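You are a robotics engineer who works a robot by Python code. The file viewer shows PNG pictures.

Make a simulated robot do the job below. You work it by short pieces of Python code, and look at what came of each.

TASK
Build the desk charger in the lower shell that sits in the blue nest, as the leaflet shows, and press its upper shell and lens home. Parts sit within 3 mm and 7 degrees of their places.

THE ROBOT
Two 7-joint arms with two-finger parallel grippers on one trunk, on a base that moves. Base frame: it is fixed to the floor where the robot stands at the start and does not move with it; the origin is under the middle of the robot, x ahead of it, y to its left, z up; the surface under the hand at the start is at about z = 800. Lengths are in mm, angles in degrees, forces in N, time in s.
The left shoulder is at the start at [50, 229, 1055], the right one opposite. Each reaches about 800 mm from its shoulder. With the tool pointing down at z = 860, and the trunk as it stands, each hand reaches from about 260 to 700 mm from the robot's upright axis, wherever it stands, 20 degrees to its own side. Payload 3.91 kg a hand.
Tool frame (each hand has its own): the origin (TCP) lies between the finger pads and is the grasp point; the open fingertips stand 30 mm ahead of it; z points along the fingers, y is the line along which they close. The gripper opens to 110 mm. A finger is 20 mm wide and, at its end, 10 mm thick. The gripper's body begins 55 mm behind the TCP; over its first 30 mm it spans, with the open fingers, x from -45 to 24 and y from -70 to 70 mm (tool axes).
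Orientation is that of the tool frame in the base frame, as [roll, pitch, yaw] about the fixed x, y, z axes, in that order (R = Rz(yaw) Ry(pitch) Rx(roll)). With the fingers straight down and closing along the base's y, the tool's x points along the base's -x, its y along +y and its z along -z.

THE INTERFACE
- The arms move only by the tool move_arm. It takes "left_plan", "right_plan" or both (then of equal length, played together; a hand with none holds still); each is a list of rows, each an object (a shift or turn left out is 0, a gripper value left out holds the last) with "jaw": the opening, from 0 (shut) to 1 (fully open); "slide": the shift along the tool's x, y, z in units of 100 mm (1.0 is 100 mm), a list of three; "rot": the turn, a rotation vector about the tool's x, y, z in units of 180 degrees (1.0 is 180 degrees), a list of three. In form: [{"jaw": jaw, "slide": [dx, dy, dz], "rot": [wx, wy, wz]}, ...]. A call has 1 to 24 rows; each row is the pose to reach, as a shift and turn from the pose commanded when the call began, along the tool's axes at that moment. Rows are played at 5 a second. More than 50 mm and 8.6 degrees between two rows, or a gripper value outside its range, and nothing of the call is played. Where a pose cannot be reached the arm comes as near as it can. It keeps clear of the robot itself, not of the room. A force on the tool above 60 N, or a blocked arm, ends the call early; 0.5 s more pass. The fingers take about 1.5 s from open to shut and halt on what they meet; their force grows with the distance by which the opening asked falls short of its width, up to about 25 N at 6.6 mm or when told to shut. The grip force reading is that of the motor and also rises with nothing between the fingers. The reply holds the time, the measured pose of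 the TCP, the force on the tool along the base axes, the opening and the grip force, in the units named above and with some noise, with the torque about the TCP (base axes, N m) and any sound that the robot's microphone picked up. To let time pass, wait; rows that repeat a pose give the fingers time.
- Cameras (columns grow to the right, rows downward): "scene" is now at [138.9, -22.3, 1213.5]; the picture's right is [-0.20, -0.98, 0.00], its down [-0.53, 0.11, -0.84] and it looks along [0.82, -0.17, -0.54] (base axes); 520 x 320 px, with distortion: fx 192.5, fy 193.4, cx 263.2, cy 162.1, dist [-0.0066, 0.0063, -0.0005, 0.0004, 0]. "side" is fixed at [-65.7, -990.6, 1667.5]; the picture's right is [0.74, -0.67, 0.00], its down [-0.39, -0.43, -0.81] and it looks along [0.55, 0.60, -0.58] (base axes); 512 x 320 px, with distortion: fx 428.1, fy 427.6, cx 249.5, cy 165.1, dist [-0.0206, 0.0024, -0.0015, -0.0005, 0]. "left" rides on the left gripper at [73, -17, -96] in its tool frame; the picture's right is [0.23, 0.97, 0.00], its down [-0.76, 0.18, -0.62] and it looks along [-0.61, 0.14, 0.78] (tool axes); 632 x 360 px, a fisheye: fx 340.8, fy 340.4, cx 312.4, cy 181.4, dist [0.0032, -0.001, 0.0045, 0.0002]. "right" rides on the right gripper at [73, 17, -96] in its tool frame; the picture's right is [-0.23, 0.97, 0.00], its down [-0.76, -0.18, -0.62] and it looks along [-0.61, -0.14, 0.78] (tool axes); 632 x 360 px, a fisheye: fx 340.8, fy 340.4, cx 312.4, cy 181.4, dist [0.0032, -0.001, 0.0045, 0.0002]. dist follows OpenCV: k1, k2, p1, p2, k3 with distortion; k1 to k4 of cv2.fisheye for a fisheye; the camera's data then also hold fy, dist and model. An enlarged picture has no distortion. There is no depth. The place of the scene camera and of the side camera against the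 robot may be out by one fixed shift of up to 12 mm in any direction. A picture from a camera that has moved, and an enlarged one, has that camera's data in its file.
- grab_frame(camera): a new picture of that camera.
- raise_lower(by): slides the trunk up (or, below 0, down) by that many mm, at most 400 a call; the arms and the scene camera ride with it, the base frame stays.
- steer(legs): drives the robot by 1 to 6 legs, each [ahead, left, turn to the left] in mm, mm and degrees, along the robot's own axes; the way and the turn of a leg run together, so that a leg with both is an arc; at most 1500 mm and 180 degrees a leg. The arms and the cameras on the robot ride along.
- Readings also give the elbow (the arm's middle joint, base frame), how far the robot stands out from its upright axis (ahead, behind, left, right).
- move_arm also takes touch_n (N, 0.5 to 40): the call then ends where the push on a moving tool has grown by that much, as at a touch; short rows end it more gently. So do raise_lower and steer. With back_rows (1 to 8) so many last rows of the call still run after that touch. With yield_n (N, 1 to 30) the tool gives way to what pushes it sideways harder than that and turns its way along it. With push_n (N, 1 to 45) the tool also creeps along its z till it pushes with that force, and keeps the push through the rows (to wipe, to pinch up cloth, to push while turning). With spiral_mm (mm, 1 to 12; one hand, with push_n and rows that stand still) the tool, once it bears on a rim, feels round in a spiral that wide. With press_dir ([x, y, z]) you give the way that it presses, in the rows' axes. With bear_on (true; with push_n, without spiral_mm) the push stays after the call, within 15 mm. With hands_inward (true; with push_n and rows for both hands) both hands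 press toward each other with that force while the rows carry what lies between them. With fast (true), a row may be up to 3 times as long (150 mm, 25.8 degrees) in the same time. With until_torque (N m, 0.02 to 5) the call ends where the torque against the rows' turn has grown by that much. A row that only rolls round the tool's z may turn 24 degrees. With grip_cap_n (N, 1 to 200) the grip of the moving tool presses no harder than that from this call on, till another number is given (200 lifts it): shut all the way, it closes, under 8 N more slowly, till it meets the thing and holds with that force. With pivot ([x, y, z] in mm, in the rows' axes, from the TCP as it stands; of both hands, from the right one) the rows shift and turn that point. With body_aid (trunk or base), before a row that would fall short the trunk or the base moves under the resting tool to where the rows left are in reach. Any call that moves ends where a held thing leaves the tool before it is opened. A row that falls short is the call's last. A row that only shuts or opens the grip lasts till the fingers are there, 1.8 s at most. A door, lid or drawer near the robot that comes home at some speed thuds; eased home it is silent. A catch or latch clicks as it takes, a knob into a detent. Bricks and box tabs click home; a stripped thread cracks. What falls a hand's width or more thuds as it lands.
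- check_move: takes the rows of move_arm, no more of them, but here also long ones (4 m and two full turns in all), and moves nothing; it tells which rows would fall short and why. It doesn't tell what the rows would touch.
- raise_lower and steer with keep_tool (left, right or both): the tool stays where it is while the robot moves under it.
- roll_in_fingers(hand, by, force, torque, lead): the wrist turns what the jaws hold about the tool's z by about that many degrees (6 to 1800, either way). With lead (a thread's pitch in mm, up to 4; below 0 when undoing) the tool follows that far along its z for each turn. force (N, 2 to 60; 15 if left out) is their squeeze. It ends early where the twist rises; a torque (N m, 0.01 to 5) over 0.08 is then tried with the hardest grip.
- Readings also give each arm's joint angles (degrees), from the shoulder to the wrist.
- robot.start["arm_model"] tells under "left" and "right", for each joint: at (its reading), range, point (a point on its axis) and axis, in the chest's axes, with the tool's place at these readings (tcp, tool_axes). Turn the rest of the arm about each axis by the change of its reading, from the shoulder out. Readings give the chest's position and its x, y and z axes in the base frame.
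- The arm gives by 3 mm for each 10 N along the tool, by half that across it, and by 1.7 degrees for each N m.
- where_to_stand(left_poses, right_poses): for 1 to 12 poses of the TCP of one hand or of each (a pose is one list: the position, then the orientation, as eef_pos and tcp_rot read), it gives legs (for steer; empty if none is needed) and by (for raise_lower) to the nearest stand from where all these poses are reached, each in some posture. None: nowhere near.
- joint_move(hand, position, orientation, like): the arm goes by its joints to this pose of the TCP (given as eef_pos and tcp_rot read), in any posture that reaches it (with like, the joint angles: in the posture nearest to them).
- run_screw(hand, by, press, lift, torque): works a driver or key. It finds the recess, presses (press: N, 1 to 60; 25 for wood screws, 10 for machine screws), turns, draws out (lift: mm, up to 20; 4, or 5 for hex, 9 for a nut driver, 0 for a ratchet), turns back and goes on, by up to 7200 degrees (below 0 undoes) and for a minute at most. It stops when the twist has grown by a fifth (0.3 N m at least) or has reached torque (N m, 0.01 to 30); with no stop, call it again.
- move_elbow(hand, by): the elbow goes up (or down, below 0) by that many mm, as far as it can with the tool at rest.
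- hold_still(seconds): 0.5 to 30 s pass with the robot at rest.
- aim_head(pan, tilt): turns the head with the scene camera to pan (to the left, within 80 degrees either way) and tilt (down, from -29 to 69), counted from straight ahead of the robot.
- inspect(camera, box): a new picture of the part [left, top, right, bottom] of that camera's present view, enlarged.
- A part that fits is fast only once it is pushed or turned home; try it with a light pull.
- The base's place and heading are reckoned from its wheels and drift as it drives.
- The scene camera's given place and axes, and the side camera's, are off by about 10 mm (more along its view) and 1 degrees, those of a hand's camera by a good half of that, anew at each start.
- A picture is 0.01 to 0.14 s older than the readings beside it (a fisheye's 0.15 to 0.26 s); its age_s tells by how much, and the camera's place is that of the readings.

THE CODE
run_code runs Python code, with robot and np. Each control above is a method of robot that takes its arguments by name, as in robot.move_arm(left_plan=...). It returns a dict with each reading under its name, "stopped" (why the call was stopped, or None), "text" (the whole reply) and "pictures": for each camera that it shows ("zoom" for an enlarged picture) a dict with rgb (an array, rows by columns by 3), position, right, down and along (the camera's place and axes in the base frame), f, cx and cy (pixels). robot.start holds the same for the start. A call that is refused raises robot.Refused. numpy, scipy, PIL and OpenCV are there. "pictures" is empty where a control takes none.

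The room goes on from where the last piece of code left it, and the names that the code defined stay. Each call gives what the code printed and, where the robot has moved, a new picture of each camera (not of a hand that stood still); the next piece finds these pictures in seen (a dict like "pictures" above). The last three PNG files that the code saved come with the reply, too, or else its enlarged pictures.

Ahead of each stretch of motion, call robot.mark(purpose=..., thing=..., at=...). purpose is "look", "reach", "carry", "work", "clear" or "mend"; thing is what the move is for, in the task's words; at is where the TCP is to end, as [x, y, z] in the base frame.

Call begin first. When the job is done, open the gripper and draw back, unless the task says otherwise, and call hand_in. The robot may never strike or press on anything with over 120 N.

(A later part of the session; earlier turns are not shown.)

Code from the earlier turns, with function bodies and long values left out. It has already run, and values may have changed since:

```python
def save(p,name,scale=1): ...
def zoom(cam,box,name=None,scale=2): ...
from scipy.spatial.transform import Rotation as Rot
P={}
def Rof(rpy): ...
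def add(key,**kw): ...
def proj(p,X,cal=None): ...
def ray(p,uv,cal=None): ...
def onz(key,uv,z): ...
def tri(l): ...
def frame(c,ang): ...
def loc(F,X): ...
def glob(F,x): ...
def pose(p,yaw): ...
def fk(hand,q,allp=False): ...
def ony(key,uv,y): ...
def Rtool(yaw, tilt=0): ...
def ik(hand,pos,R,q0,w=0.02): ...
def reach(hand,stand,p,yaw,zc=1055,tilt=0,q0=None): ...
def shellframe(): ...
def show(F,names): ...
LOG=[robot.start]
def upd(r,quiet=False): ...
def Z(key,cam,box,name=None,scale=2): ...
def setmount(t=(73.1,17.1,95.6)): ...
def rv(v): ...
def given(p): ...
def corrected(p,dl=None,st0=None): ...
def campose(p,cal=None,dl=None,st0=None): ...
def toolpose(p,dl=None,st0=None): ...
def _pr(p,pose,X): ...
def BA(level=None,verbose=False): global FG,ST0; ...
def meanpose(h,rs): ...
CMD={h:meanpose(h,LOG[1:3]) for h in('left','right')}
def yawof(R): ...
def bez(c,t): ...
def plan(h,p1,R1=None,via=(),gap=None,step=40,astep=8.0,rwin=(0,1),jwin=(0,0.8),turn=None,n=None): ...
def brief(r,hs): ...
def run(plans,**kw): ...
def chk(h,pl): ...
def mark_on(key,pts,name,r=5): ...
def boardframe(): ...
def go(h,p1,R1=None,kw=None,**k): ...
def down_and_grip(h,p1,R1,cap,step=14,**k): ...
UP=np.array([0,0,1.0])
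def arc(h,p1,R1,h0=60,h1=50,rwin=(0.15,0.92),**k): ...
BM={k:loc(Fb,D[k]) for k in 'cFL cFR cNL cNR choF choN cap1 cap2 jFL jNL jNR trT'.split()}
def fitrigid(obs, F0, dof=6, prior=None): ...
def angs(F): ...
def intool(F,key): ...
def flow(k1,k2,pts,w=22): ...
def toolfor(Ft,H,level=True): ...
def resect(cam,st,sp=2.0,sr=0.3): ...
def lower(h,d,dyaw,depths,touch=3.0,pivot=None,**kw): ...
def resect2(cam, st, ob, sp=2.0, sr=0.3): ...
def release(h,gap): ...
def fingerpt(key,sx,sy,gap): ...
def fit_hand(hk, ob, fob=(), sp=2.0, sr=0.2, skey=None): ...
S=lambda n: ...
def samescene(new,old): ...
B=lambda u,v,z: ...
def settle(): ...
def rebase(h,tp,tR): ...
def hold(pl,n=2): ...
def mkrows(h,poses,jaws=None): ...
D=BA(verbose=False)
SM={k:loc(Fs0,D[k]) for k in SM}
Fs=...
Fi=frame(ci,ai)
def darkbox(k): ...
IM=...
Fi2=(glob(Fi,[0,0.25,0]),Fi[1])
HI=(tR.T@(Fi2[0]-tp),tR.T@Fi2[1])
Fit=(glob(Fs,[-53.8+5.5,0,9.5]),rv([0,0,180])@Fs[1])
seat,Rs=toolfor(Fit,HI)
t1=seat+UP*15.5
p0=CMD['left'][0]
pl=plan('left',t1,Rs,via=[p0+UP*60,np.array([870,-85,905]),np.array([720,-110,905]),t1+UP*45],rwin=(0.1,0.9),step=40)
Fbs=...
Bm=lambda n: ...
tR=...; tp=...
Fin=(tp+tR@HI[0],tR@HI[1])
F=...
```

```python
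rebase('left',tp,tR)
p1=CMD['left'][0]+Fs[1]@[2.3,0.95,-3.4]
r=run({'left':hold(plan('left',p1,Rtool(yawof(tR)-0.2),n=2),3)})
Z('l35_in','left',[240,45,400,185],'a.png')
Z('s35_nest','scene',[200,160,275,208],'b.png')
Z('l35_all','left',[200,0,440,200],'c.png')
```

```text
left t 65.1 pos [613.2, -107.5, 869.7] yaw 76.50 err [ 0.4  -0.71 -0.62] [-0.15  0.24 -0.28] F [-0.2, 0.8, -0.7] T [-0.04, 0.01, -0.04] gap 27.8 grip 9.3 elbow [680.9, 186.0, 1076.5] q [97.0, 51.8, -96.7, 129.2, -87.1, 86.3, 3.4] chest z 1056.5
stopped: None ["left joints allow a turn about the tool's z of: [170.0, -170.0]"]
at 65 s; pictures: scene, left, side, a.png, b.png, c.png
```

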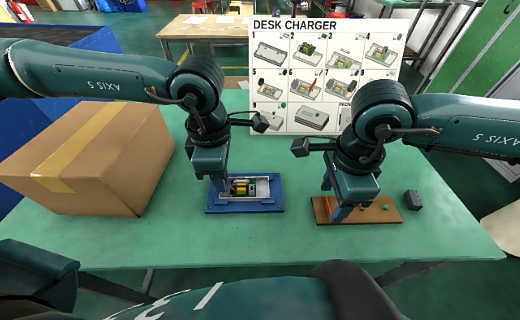

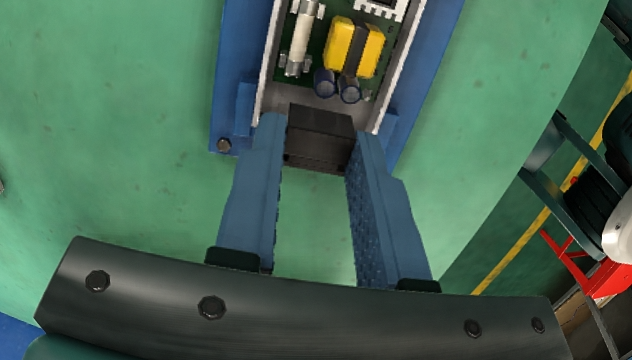

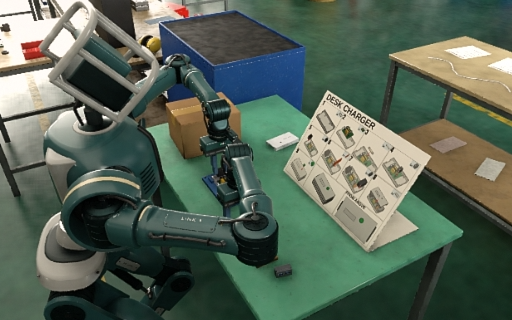

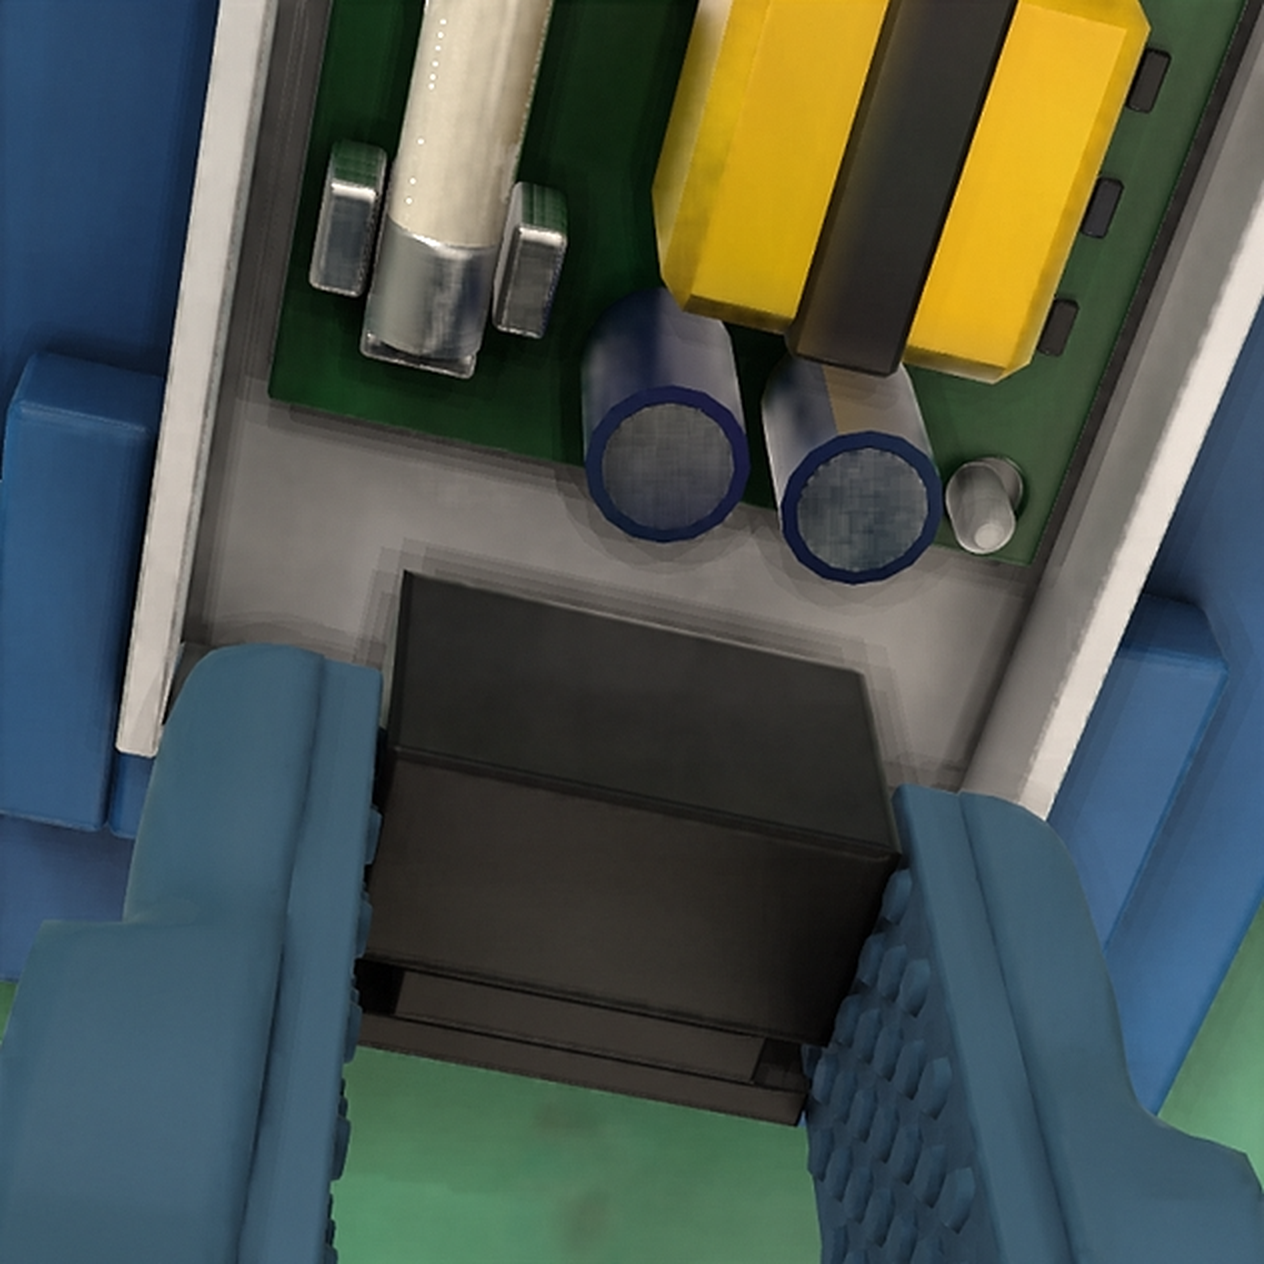

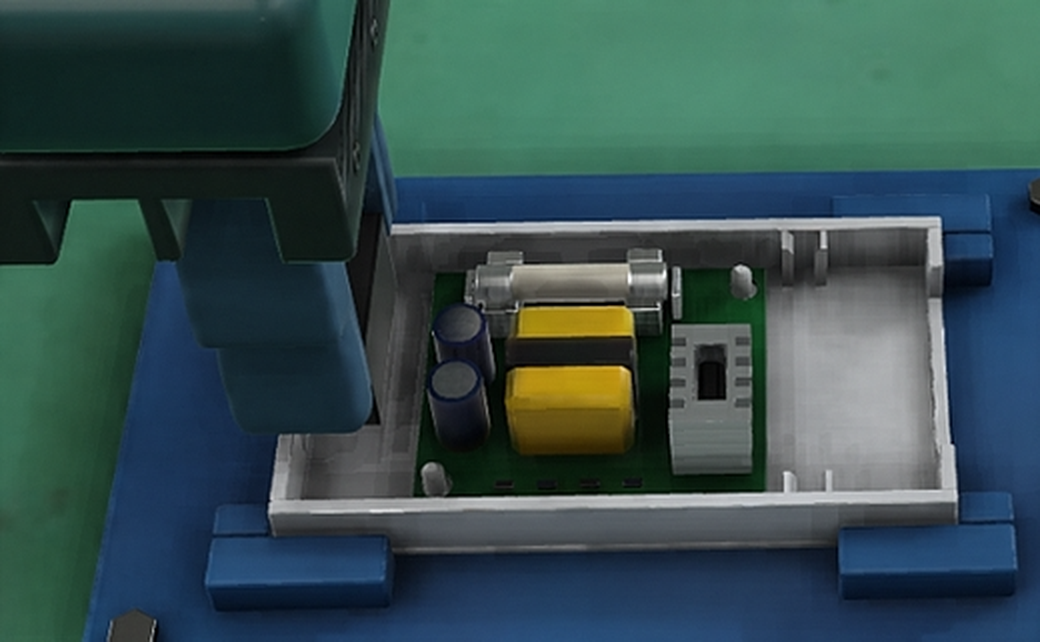

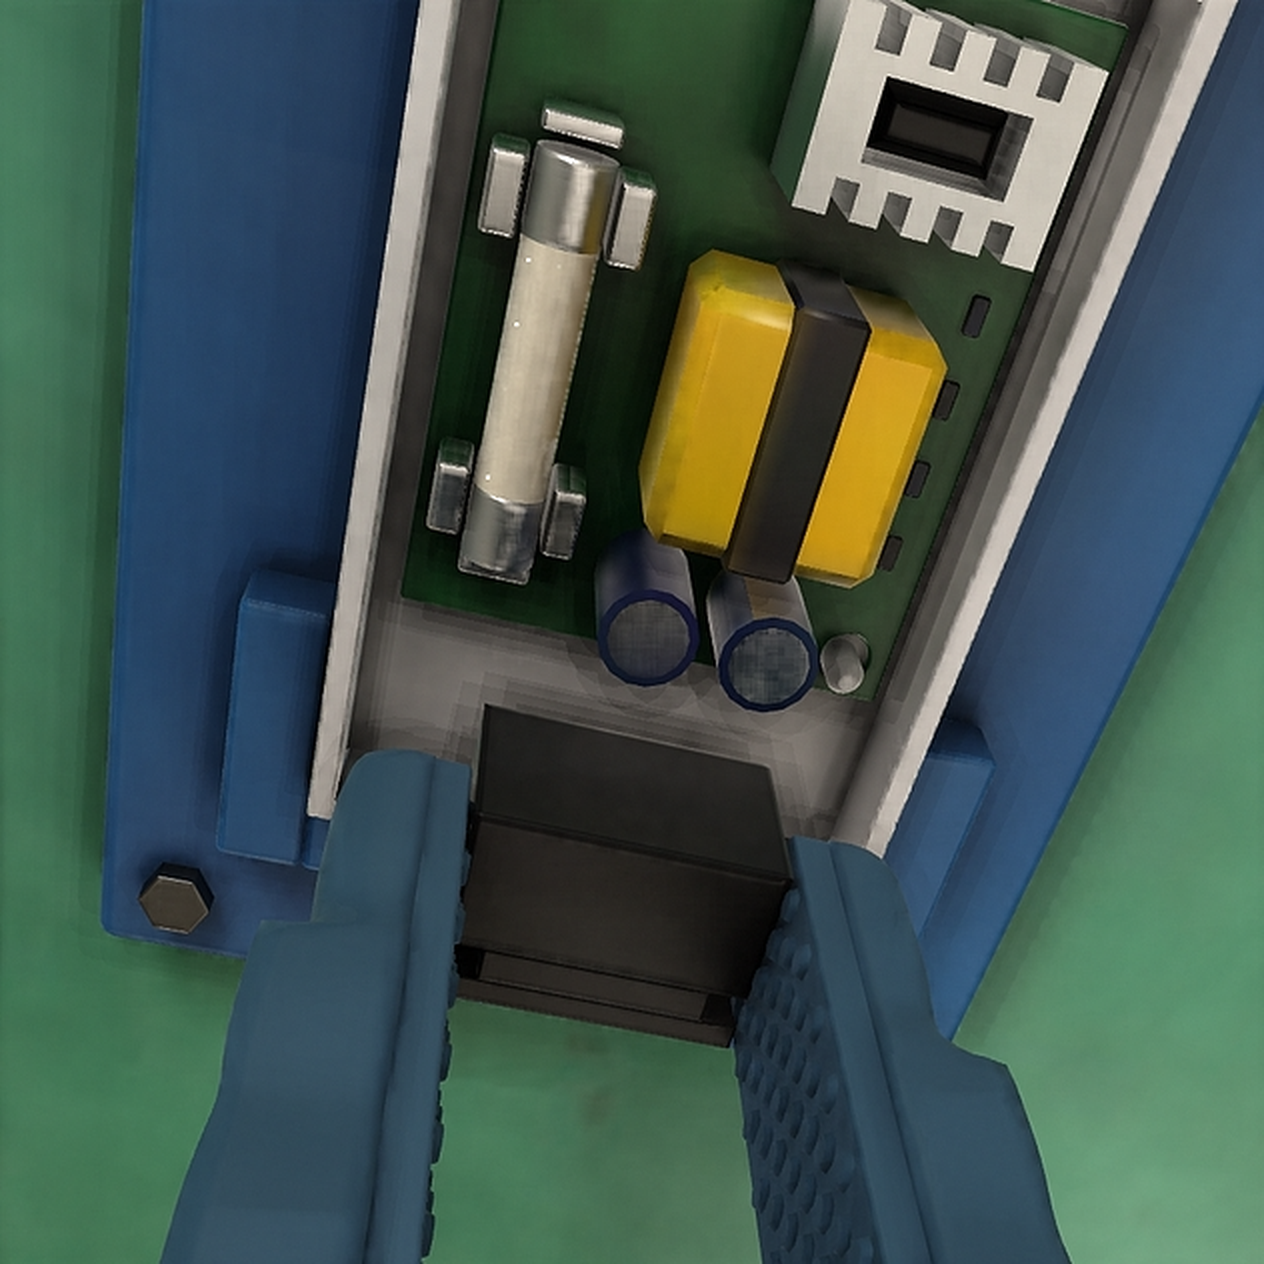

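```python
import inspect as _i
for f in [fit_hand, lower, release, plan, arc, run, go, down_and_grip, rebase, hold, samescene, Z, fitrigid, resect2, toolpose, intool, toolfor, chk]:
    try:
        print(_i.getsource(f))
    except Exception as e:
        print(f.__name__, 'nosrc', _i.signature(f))
print(list(P.keys())[-12:])
print(IM, HI, SM)
```

```text
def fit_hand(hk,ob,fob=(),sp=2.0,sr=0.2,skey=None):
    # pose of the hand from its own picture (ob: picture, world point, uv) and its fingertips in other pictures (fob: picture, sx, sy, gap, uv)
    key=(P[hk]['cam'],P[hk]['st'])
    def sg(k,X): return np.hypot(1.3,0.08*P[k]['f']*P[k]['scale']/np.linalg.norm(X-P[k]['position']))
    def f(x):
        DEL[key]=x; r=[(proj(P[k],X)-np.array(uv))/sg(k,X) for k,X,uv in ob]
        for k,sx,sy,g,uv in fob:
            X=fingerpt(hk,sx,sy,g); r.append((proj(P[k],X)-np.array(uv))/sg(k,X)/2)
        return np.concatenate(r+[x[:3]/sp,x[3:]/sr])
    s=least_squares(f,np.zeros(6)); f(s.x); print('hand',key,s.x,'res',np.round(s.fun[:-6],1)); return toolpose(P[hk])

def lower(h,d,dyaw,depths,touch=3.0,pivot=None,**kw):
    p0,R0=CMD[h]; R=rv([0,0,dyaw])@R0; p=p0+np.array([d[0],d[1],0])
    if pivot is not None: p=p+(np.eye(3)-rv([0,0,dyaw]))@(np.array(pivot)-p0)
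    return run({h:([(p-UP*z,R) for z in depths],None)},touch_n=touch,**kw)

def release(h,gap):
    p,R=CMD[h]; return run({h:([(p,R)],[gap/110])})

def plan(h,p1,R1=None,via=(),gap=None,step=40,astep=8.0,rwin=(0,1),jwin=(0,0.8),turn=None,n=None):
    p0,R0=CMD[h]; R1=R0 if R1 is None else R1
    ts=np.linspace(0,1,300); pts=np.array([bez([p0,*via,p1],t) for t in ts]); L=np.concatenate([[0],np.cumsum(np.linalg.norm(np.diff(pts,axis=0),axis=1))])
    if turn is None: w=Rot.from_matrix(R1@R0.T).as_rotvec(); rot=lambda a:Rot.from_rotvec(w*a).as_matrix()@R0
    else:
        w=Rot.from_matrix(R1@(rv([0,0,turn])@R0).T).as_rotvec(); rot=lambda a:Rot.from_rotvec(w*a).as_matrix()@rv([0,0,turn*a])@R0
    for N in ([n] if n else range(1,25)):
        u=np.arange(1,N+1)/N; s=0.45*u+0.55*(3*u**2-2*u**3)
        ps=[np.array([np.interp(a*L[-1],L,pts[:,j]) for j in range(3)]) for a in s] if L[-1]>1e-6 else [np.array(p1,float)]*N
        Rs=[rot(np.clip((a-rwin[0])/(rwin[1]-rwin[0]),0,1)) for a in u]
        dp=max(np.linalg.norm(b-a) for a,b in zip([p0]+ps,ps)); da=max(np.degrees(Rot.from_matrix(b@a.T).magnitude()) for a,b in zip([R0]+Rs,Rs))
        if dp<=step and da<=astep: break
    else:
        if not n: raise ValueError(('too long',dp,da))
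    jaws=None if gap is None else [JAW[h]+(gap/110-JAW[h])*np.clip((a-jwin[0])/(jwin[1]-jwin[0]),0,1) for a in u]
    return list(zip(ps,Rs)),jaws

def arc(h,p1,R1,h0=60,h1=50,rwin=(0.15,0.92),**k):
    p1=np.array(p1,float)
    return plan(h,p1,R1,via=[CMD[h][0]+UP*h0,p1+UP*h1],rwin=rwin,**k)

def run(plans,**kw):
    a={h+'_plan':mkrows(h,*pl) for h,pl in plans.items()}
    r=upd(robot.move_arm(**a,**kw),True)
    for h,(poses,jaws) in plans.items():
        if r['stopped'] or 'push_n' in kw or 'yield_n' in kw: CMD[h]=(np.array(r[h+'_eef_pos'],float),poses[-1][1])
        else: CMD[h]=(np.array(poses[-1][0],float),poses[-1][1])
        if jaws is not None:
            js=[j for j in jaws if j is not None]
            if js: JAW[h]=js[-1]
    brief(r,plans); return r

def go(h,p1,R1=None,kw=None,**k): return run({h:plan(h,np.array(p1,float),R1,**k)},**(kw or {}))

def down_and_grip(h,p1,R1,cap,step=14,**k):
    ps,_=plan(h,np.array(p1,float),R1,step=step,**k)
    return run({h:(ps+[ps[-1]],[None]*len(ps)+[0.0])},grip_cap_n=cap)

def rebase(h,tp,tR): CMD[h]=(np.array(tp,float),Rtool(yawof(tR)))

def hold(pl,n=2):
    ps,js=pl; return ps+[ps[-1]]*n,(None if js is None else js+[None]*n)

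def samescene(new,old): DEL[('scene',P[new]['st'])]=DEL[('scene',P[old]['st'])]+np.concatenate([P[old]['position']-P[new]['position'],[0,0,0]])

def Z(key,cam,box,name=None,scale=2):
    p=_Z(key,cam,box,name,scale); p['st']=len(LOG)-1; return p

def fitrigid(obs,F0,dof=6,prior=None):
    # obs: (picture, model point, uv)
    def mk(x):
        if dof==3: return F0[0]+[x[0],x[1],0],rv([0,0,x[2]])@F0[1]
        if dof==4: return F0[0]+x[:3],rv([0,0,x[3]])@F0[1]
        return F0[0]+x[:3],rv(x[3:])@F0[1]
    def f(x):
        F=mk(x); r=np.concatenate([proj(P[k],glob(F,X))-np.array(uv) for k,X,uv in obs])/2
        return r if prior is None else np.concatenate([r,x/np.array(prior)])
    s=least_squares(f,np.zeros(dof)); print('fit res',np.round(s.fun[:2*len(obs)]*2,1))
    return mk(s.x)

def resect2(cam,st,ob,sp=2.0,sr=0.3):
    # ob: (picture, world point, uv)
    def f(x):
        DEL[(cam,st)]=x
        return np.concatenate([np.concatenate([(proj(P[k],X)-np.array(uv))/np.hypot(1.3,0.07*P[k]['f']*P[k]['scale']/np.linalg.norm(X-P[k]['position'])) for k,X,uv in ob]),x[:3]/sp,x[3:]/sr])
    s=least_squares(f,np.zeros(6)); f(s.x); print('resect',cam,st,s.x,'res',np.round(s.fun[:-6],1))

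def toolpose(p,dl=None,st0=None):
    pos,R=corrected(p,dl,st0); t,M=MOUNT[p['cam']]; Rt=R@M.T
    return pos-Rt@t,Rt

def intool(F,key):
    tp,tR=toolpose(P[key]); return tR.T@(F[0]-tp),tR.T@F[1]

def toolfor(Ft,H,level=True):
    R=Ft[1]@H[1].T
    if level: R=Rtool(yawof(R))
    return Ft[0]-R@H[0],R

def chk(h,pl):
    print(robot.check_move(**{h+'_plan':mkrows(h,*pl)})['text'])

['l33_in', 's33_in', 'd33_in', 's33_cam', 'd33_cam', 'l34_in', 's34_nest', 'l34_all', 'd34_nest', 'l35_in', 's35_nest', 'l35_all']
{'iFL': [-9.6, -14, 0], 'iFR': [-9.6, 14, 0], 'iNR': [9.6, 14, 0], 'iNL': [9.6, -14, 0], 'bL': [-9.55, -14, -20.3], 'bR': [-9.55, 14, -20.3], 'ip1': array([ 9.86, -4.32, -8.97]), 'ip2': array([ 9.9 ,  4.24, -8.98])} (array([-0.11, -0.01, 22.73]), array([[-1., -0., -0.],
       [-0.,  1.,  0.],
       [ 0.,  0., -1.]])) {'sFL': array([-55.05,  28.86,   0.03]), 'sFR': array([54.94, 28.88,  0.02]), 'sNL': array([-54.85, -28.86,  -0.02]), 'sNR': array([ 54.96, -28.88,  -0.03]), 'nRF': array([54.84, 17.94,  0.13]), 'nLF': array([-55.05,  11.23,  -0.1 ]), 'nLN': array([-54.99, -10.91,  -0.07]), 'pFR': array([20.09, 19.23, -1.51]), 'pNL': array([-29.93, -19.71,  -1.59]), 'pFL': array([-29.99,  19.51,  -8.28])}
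at 65 s; pictures: none, as the robot has not moved
```

```python
print([k for k in D.keys()])
print(BM.keys())
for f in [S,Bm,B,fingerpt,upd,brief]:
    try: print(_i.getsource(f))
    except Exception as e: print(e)
samescene('s35_nest','s34_nest')
ob=[('l35_all',D['bFL'],(175,904)),('l35_all',S('sFL'),(307,815)),('l35_all',Bm('cap1'),(647,637)),('l35_all',Bm('cap2'),(768,665)),('l35_all',Bm('cNL'),(402,596)),('l35_all',Bm('jNL'),(449,494)),('l35_all',Bm('jFL'),(502,190)),('l35_in',S('sFL'),(116,748)),('l35_in',S('pNL'),(988,536))]
tp,tR=fit_hand('l35_all',ob,sp=2.5,sr=0.2)
Fin=(tp+tR@HI[0],tR@HI[1])
print(tp,CMD['left'][0],angs(tR))
print('groove',loc(Fs,glob(Fin,[5.5,0,-20.5])), 'top',loc(Fs,Fin[0]))
print('bR scene',proj(P['s35_nest'],glob(Fin,IM['bR'])))
```

```text
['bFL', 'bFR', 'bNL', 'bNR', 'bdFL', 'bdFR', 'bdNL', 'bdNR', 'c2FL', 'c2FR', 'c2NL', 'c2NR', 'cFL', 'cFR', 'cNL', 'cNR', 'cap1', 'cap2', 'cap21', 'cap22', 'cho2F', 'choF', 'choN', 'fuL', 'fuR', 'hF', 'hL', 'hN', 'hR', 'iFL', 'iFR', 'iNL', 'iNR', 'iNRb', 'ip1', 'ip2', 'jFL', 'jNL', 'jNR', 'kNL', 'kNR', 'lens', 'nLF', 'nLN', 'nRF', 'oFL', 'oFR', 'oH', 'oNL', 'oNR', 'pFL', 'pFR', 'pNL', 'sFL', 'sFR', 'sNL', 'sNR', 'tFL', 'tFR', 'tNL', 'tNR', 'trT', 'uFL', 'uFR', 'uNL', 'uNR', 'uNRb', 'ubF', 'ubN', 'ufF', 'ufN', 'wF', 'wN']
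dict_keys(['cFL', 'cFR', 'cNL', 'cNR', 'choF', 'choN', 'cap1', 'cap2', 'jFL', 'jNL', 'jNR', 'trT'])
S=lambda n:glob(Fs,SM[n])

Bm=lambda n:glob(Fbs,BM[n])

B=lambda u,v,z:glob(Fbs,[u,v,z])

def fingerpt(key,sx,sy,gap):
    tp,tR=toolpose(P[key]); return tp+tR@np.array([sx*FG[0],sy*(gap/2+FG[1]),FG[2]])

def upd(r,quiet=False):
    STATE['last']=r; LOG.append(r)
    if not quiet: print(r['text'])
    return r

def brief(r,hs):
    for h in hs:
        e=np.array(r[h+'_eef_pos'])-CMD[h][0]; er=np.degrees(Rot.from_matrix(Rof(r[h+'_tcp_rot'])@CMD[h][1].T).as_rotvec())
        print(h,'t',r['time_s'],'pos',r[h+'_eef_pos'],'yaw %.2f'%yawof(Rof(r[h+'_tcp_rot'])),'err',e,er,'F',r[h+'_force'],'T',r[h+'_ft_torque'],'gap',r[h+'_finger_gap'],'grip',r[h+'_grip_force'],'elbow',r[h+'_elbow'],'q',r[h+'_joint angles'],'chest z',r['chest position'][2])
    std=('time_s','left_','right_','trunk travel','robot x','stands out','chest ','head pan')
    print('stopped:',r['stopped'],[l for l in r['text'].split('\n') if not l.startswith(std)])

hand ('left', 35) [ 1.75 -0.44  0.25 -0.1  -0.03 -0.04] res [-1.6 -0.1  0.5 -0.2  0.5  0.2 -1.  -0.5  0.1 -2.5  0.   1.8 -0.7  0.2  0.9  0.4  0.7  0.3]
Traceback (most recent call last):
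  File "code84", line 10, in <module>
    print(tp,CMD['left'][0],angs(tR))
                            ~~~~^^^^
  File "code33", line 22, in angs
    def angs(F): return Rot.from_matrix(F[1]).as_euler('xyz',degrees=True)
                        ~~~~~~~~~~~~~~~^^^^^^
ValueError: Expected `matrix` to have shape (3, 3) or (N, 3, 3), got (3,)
at 65 s; pictures: none, as the robot has not moved
```

```python
print(tp,CMD['left'][0],yawof(tR),angs((tp,tR)))
print('groove',loc(Fs,glob(Fin,[5.5,0,-20.5])), 'top',loc(Fs,Fin[0]))
print('bR scene',proj(P['s35_nest'],glob(Fin,IM['bR'])))
print('Fs',Fs[0],angs(Fs))
for n in ['iFL','iFR','iNR','bL','bR']: print(n,proj(P['l35_in'],glob(Fin,IM[n])))
Z('l35b_in','left',[255,70,385,175],'a.png')
Z('s35b_nest','scene',[215,163,280,208],'b.png')
Z('l35b_all','left',[200,0,440,200],'c.png')
```

```text
[ 612.54 -107.34  870.58] [ 612.8  -106.79  870.32] 76.5149604803422 [ 179.83   -0.12 -103.49]
groove [-53.19   0.02   2.  ] top [-47.8   -0.03  22.53]
bR scene [380.09 423.95]
Fs [ 601.56 -153.79  825.31] [   0.      0.   -103.26]
iFL [389.7 744.2]
iFR [901.85 851.68]
iNR [ 796.06 1123.96]
bL [405.34 568.99]
bR [863.17 670.42]
at 65 s; pictures: a.png, b.png, c.png
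```

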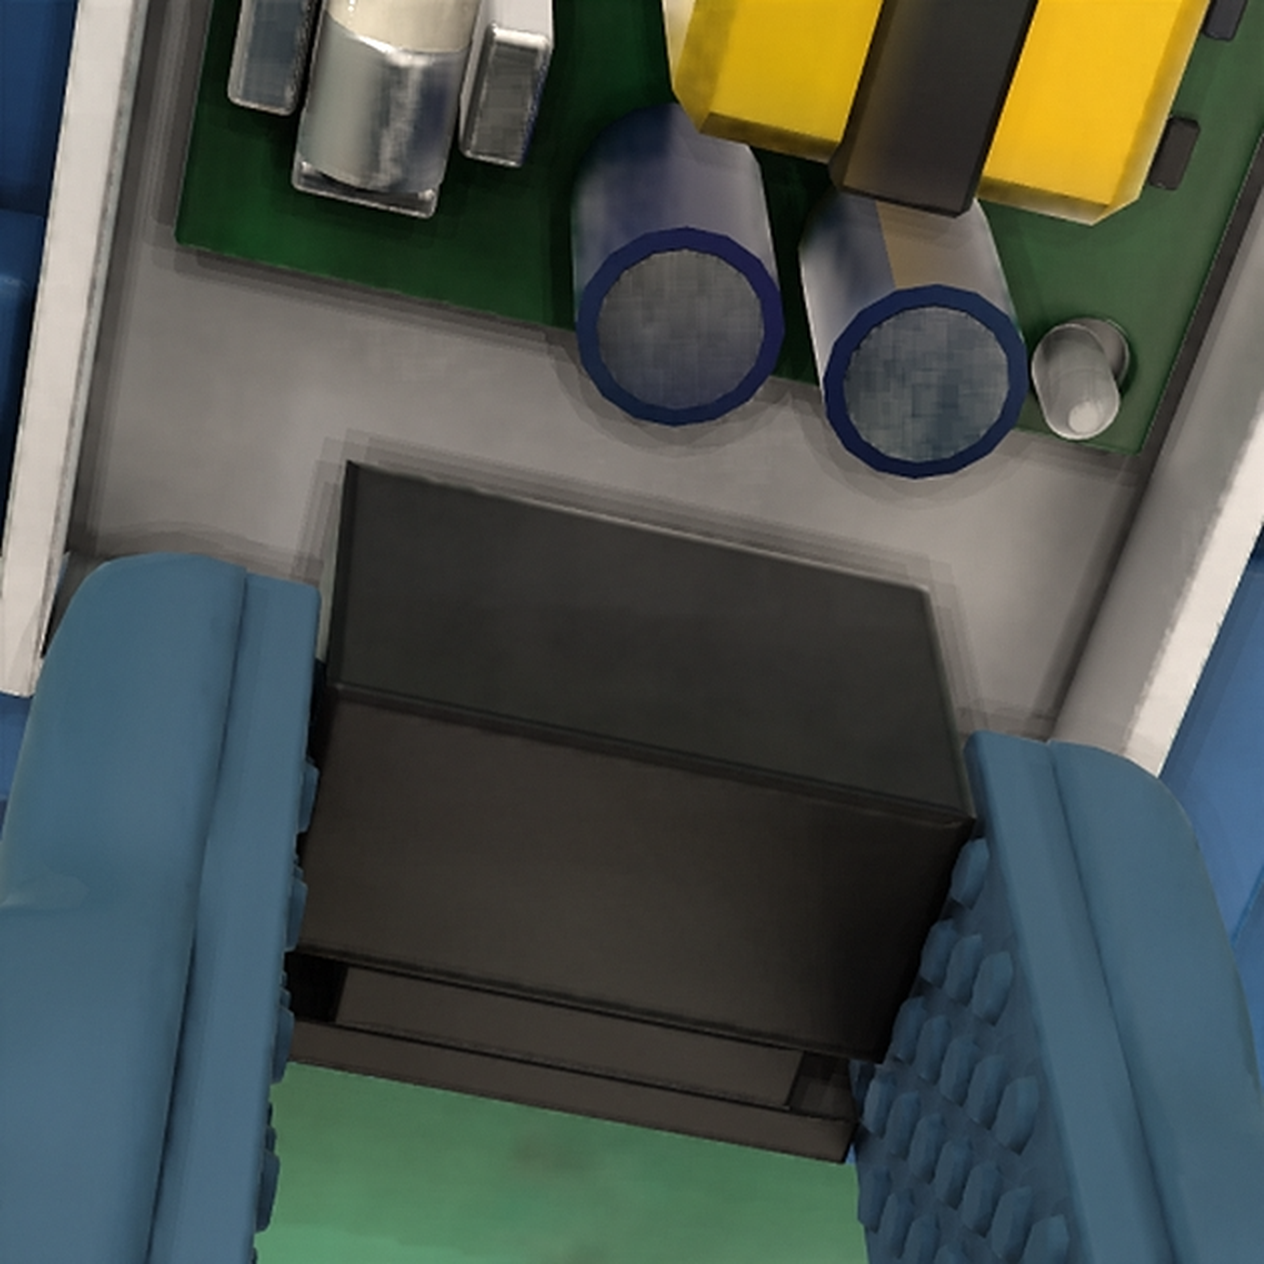

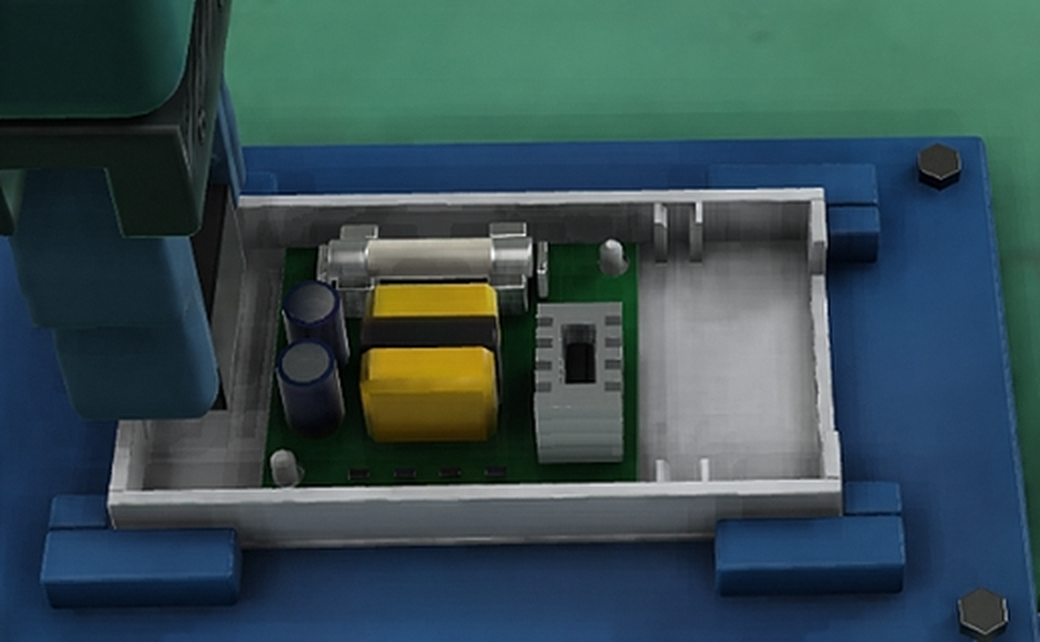

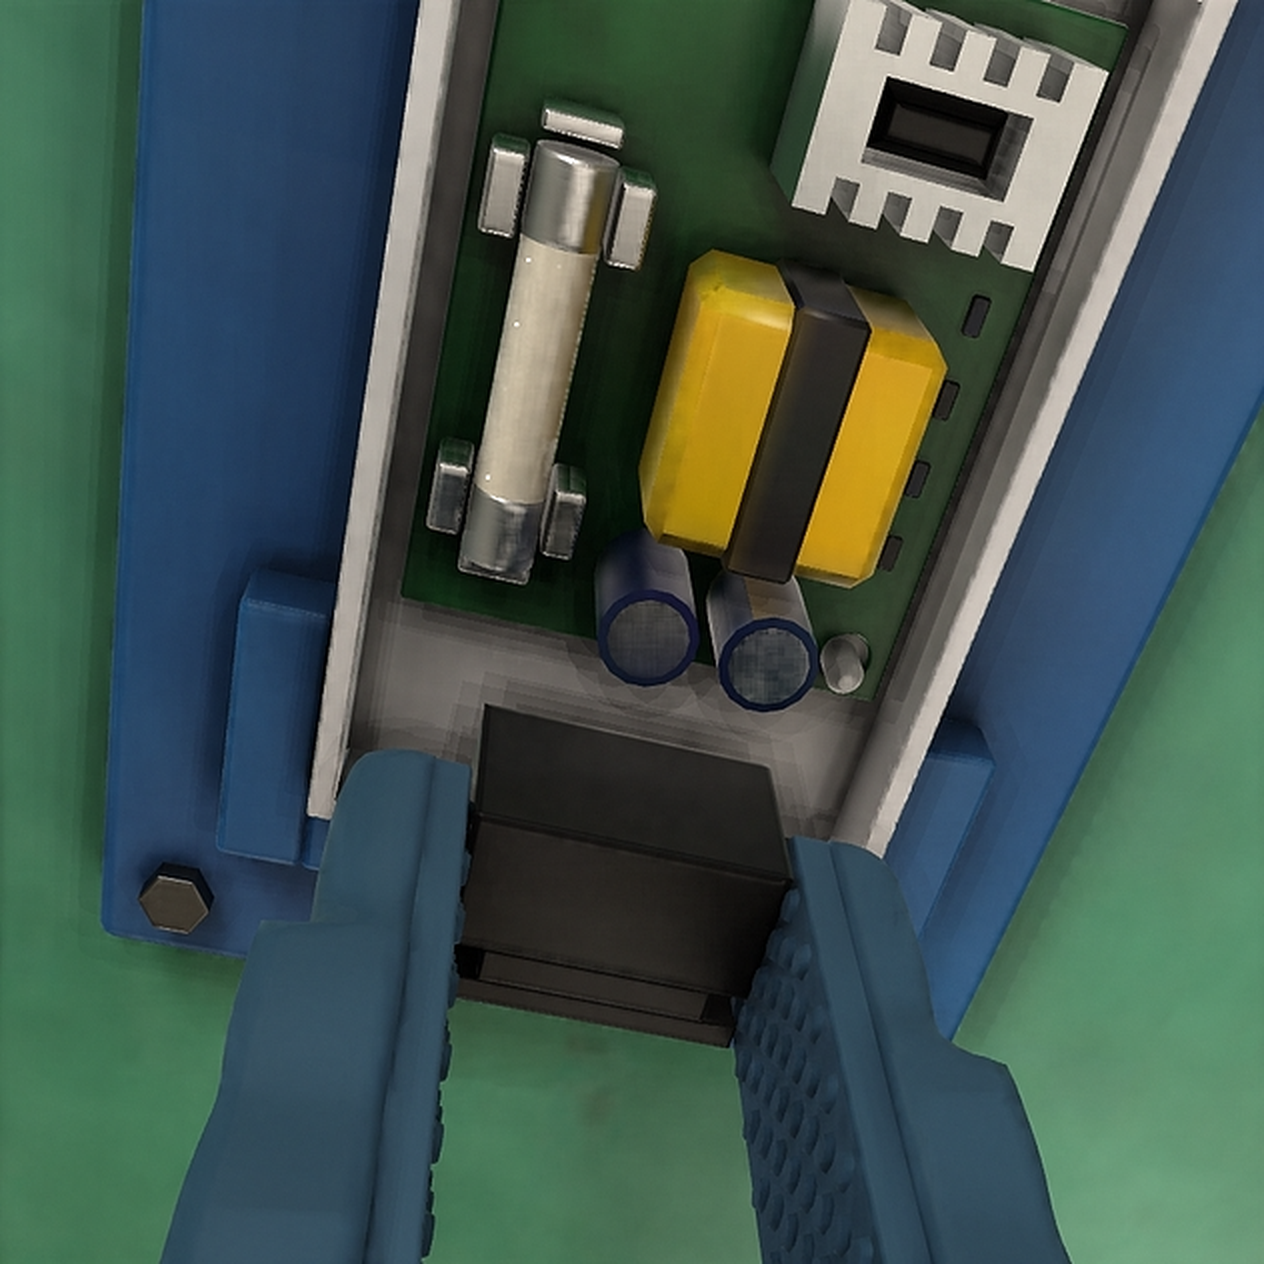

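```python
U=Fs[1][:,0]; V=Fs[1][:,1]
robot.mark(purpose='carry',thing='inlet',at=(CMD['left'][0]-0.5*U-13*UP).tolist())
r=lower('left',(-0.5*U)[:2],0.15,[0.6,2,3.5,5,7,9,11,12.5,13.3,13.3,13.3],touch=3.0)
Z('l36_in','left',[255,70,385,175],'a.png')
Z('s36_nest','scene',[215,163,280,208],'b.png')
```

```text
left t 66.3 pos [612.7, -107.1, 868.1] yaw 76.60 err [0. 0. 0.] [-0.15  0.24 -0.33] F [-0.7, 0.0, -0.5] T [-0.02, 0.01, -0.01] gap 27.8 grip 9.5 elbow [680.9, 186.0, 1076.5] q [96.8, 51.8, -96.8, 129.2, -87.4, 86.2, 3.4] chest z 1056.5
stopped: stopped in row 3 (left hand): the force on the tool changed by as much as was asked; the commanded pose now lies on the row's line, as far along as the tool got ["left joints allow a turn about the tool's z of: [170.0, -160.0]", "stopped in row 3 (left hand): the force on the tool changed by as much as was asked; the commanded pose now lies on the row's line, as far along as the tool got"]
at 66 s; pictures: scene, side, a.png, b.png
```

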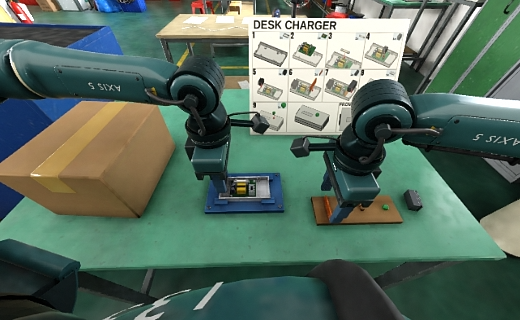

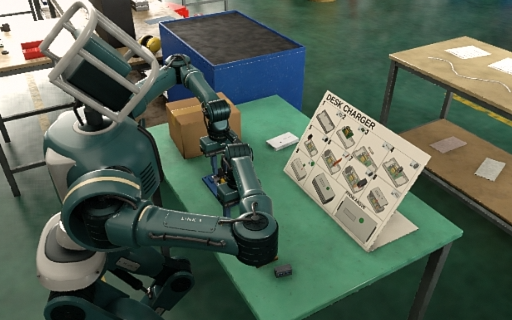

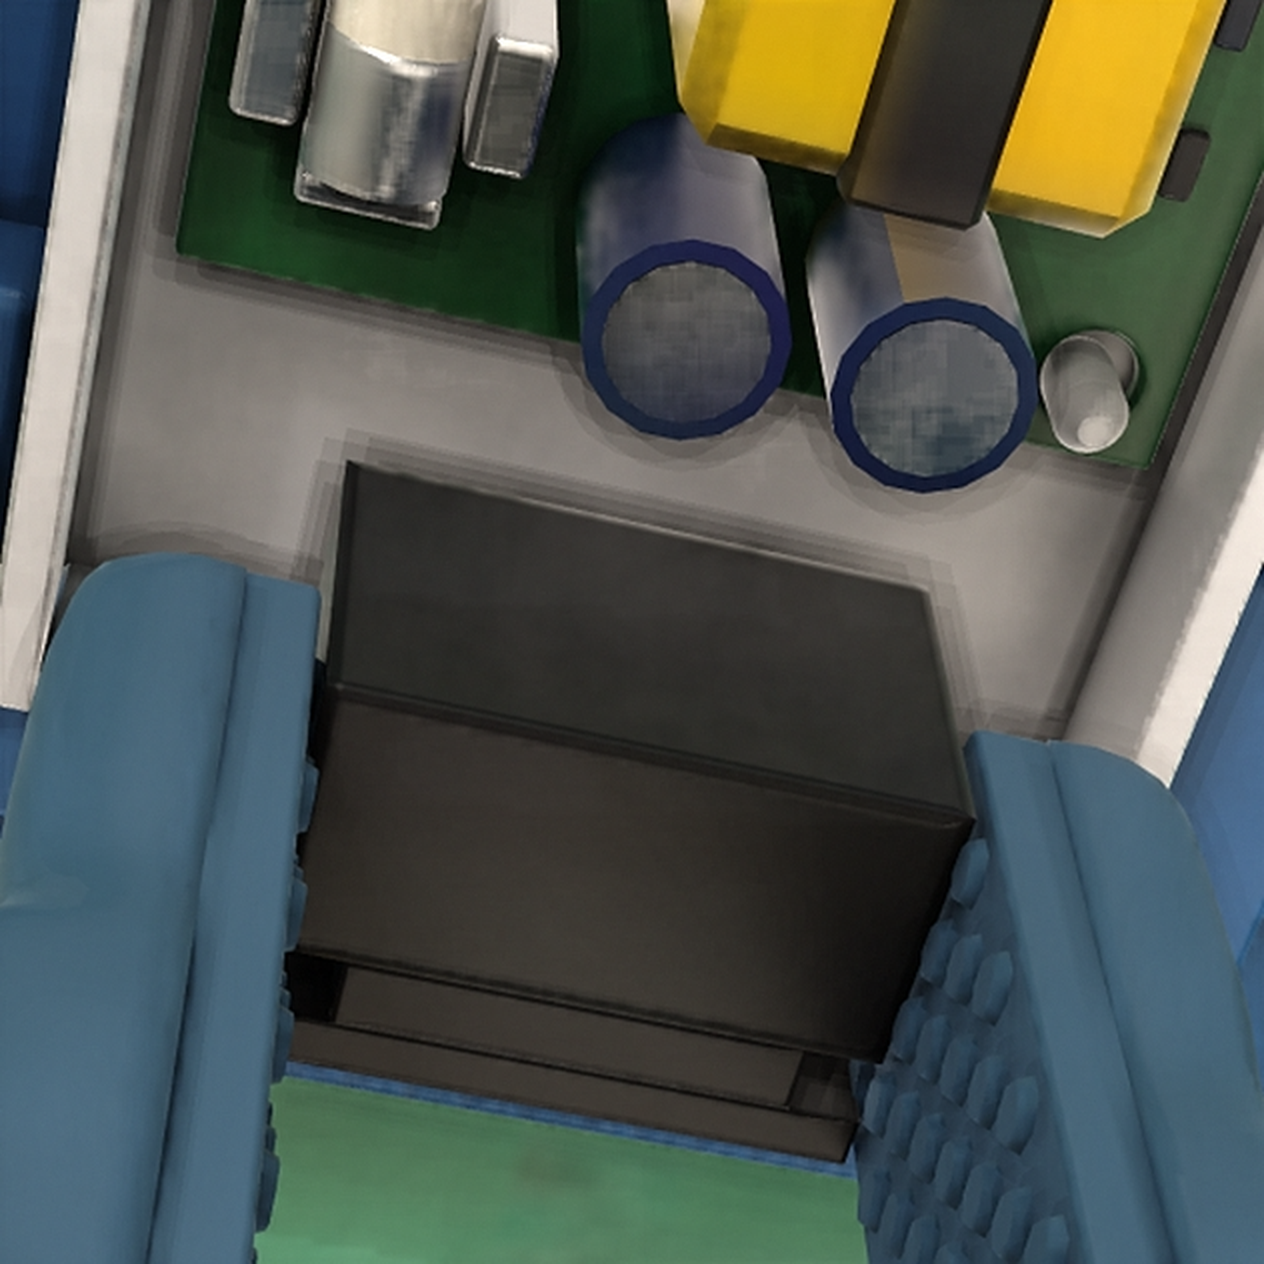

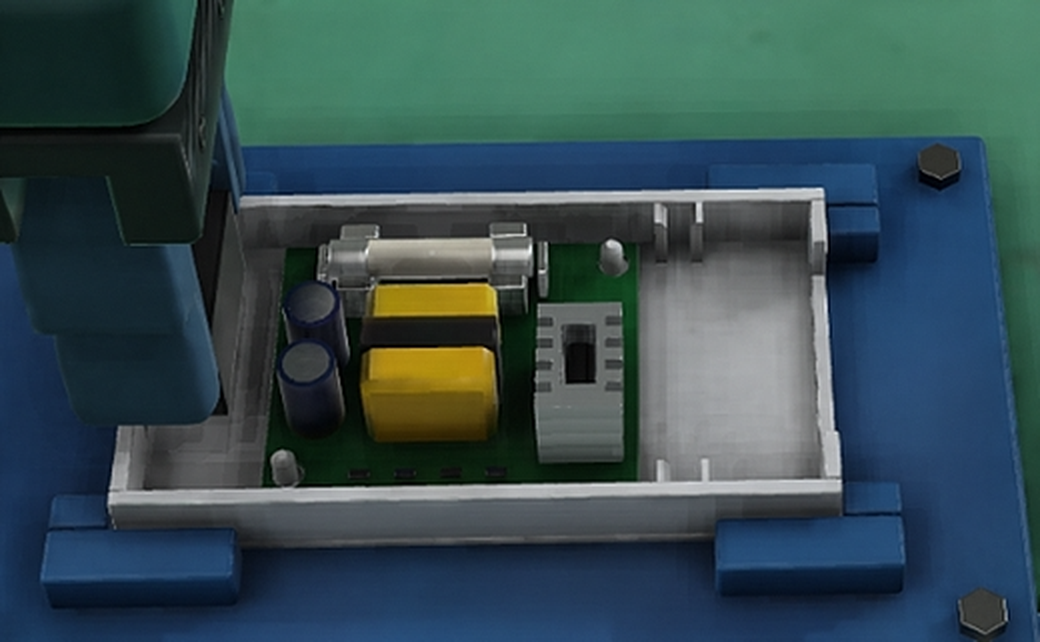

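```python
print(LOG[-1]['text'])
Z('l36_all','left',[200,0,440,200],'a.png')
Z('s36_in','scene',[218,172,240,202],'b.png')
print(P['l35_in'].keys())
print({k:P['l35_in'][k] for k in ['f','cx','cy','scale']},{k:P['l36_in'][k] for k in ['f','cx','cy','scale']})
```

```text
time_s: 66.3
left_eef_pos: [612.7, -107.1, 868.1]
left_tcp_rot: [179.8, -0.2, -103.4]
left_force: [-0.7, 0.0, -0.5]
left_ft_torque: [-0.02, 0.01, -0.01]
left_finger_gap: 27.8
left_grip_force: 9.5
left_joint angles: [96.8, 51.8, -96.8, 129.2, -87.4, 86.2, 3.4]
left_elbow: [680.9, 186.0, 1076.5]
right_eef_pos: [513.0, -314.9, 861.7]
right_tcp_rot: [179.9, -0.4, 76.9]
right_force: [0.0, 1.1, 0.7]
right_ft_torque: [0.01, 0.03, -0.03]
right_finger_gap: 63.4
right_grip_force: 0.1
right_joint angles: [91.3, 28.3, -92.2, 117.3, -89.7, 87.8, -17.6]
right_elbow: [341.2, -562.9, 1062.7]
left joints allow a turn about the tool's z of: [170.0, -160.0]
trunk travel left (down, up): [-275.0, 228.0]
robot x, y, heading: [230.0, -86.6, -30.0]
stands out: [418.0, 295.0, 522.0, 414.0]
chest position: [230.4, -87.1, 1056.5]
chest axes: [[0.8681, -0.4965, 0.0], [0.4965, 0.8681, 0.0], [0.0, 0.0, 1.0]]
head pan, tilt: [14.9, 48.0]
stopped in row 3 (left hand): the force on the tool changed by as much as was asked; the commanded pose now lies on the row's line, as far along as the tool got
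dict_keys(['position', 'right', 'down', 'along', 'f', 'cx', 'cy', 'age_s', 'rgb', 'cam', 'scale', 'tp', 'tR', 'st', 'R0'])
{'f': 1247.4, 'cx': 284.6, 'cy': 579.4, 'scale': 2} {'f': 1577.0, 'cx': 278.1, 'cy': 602.6, 'scale': 2}
at 66 s; pictures: a.png, b.png
```

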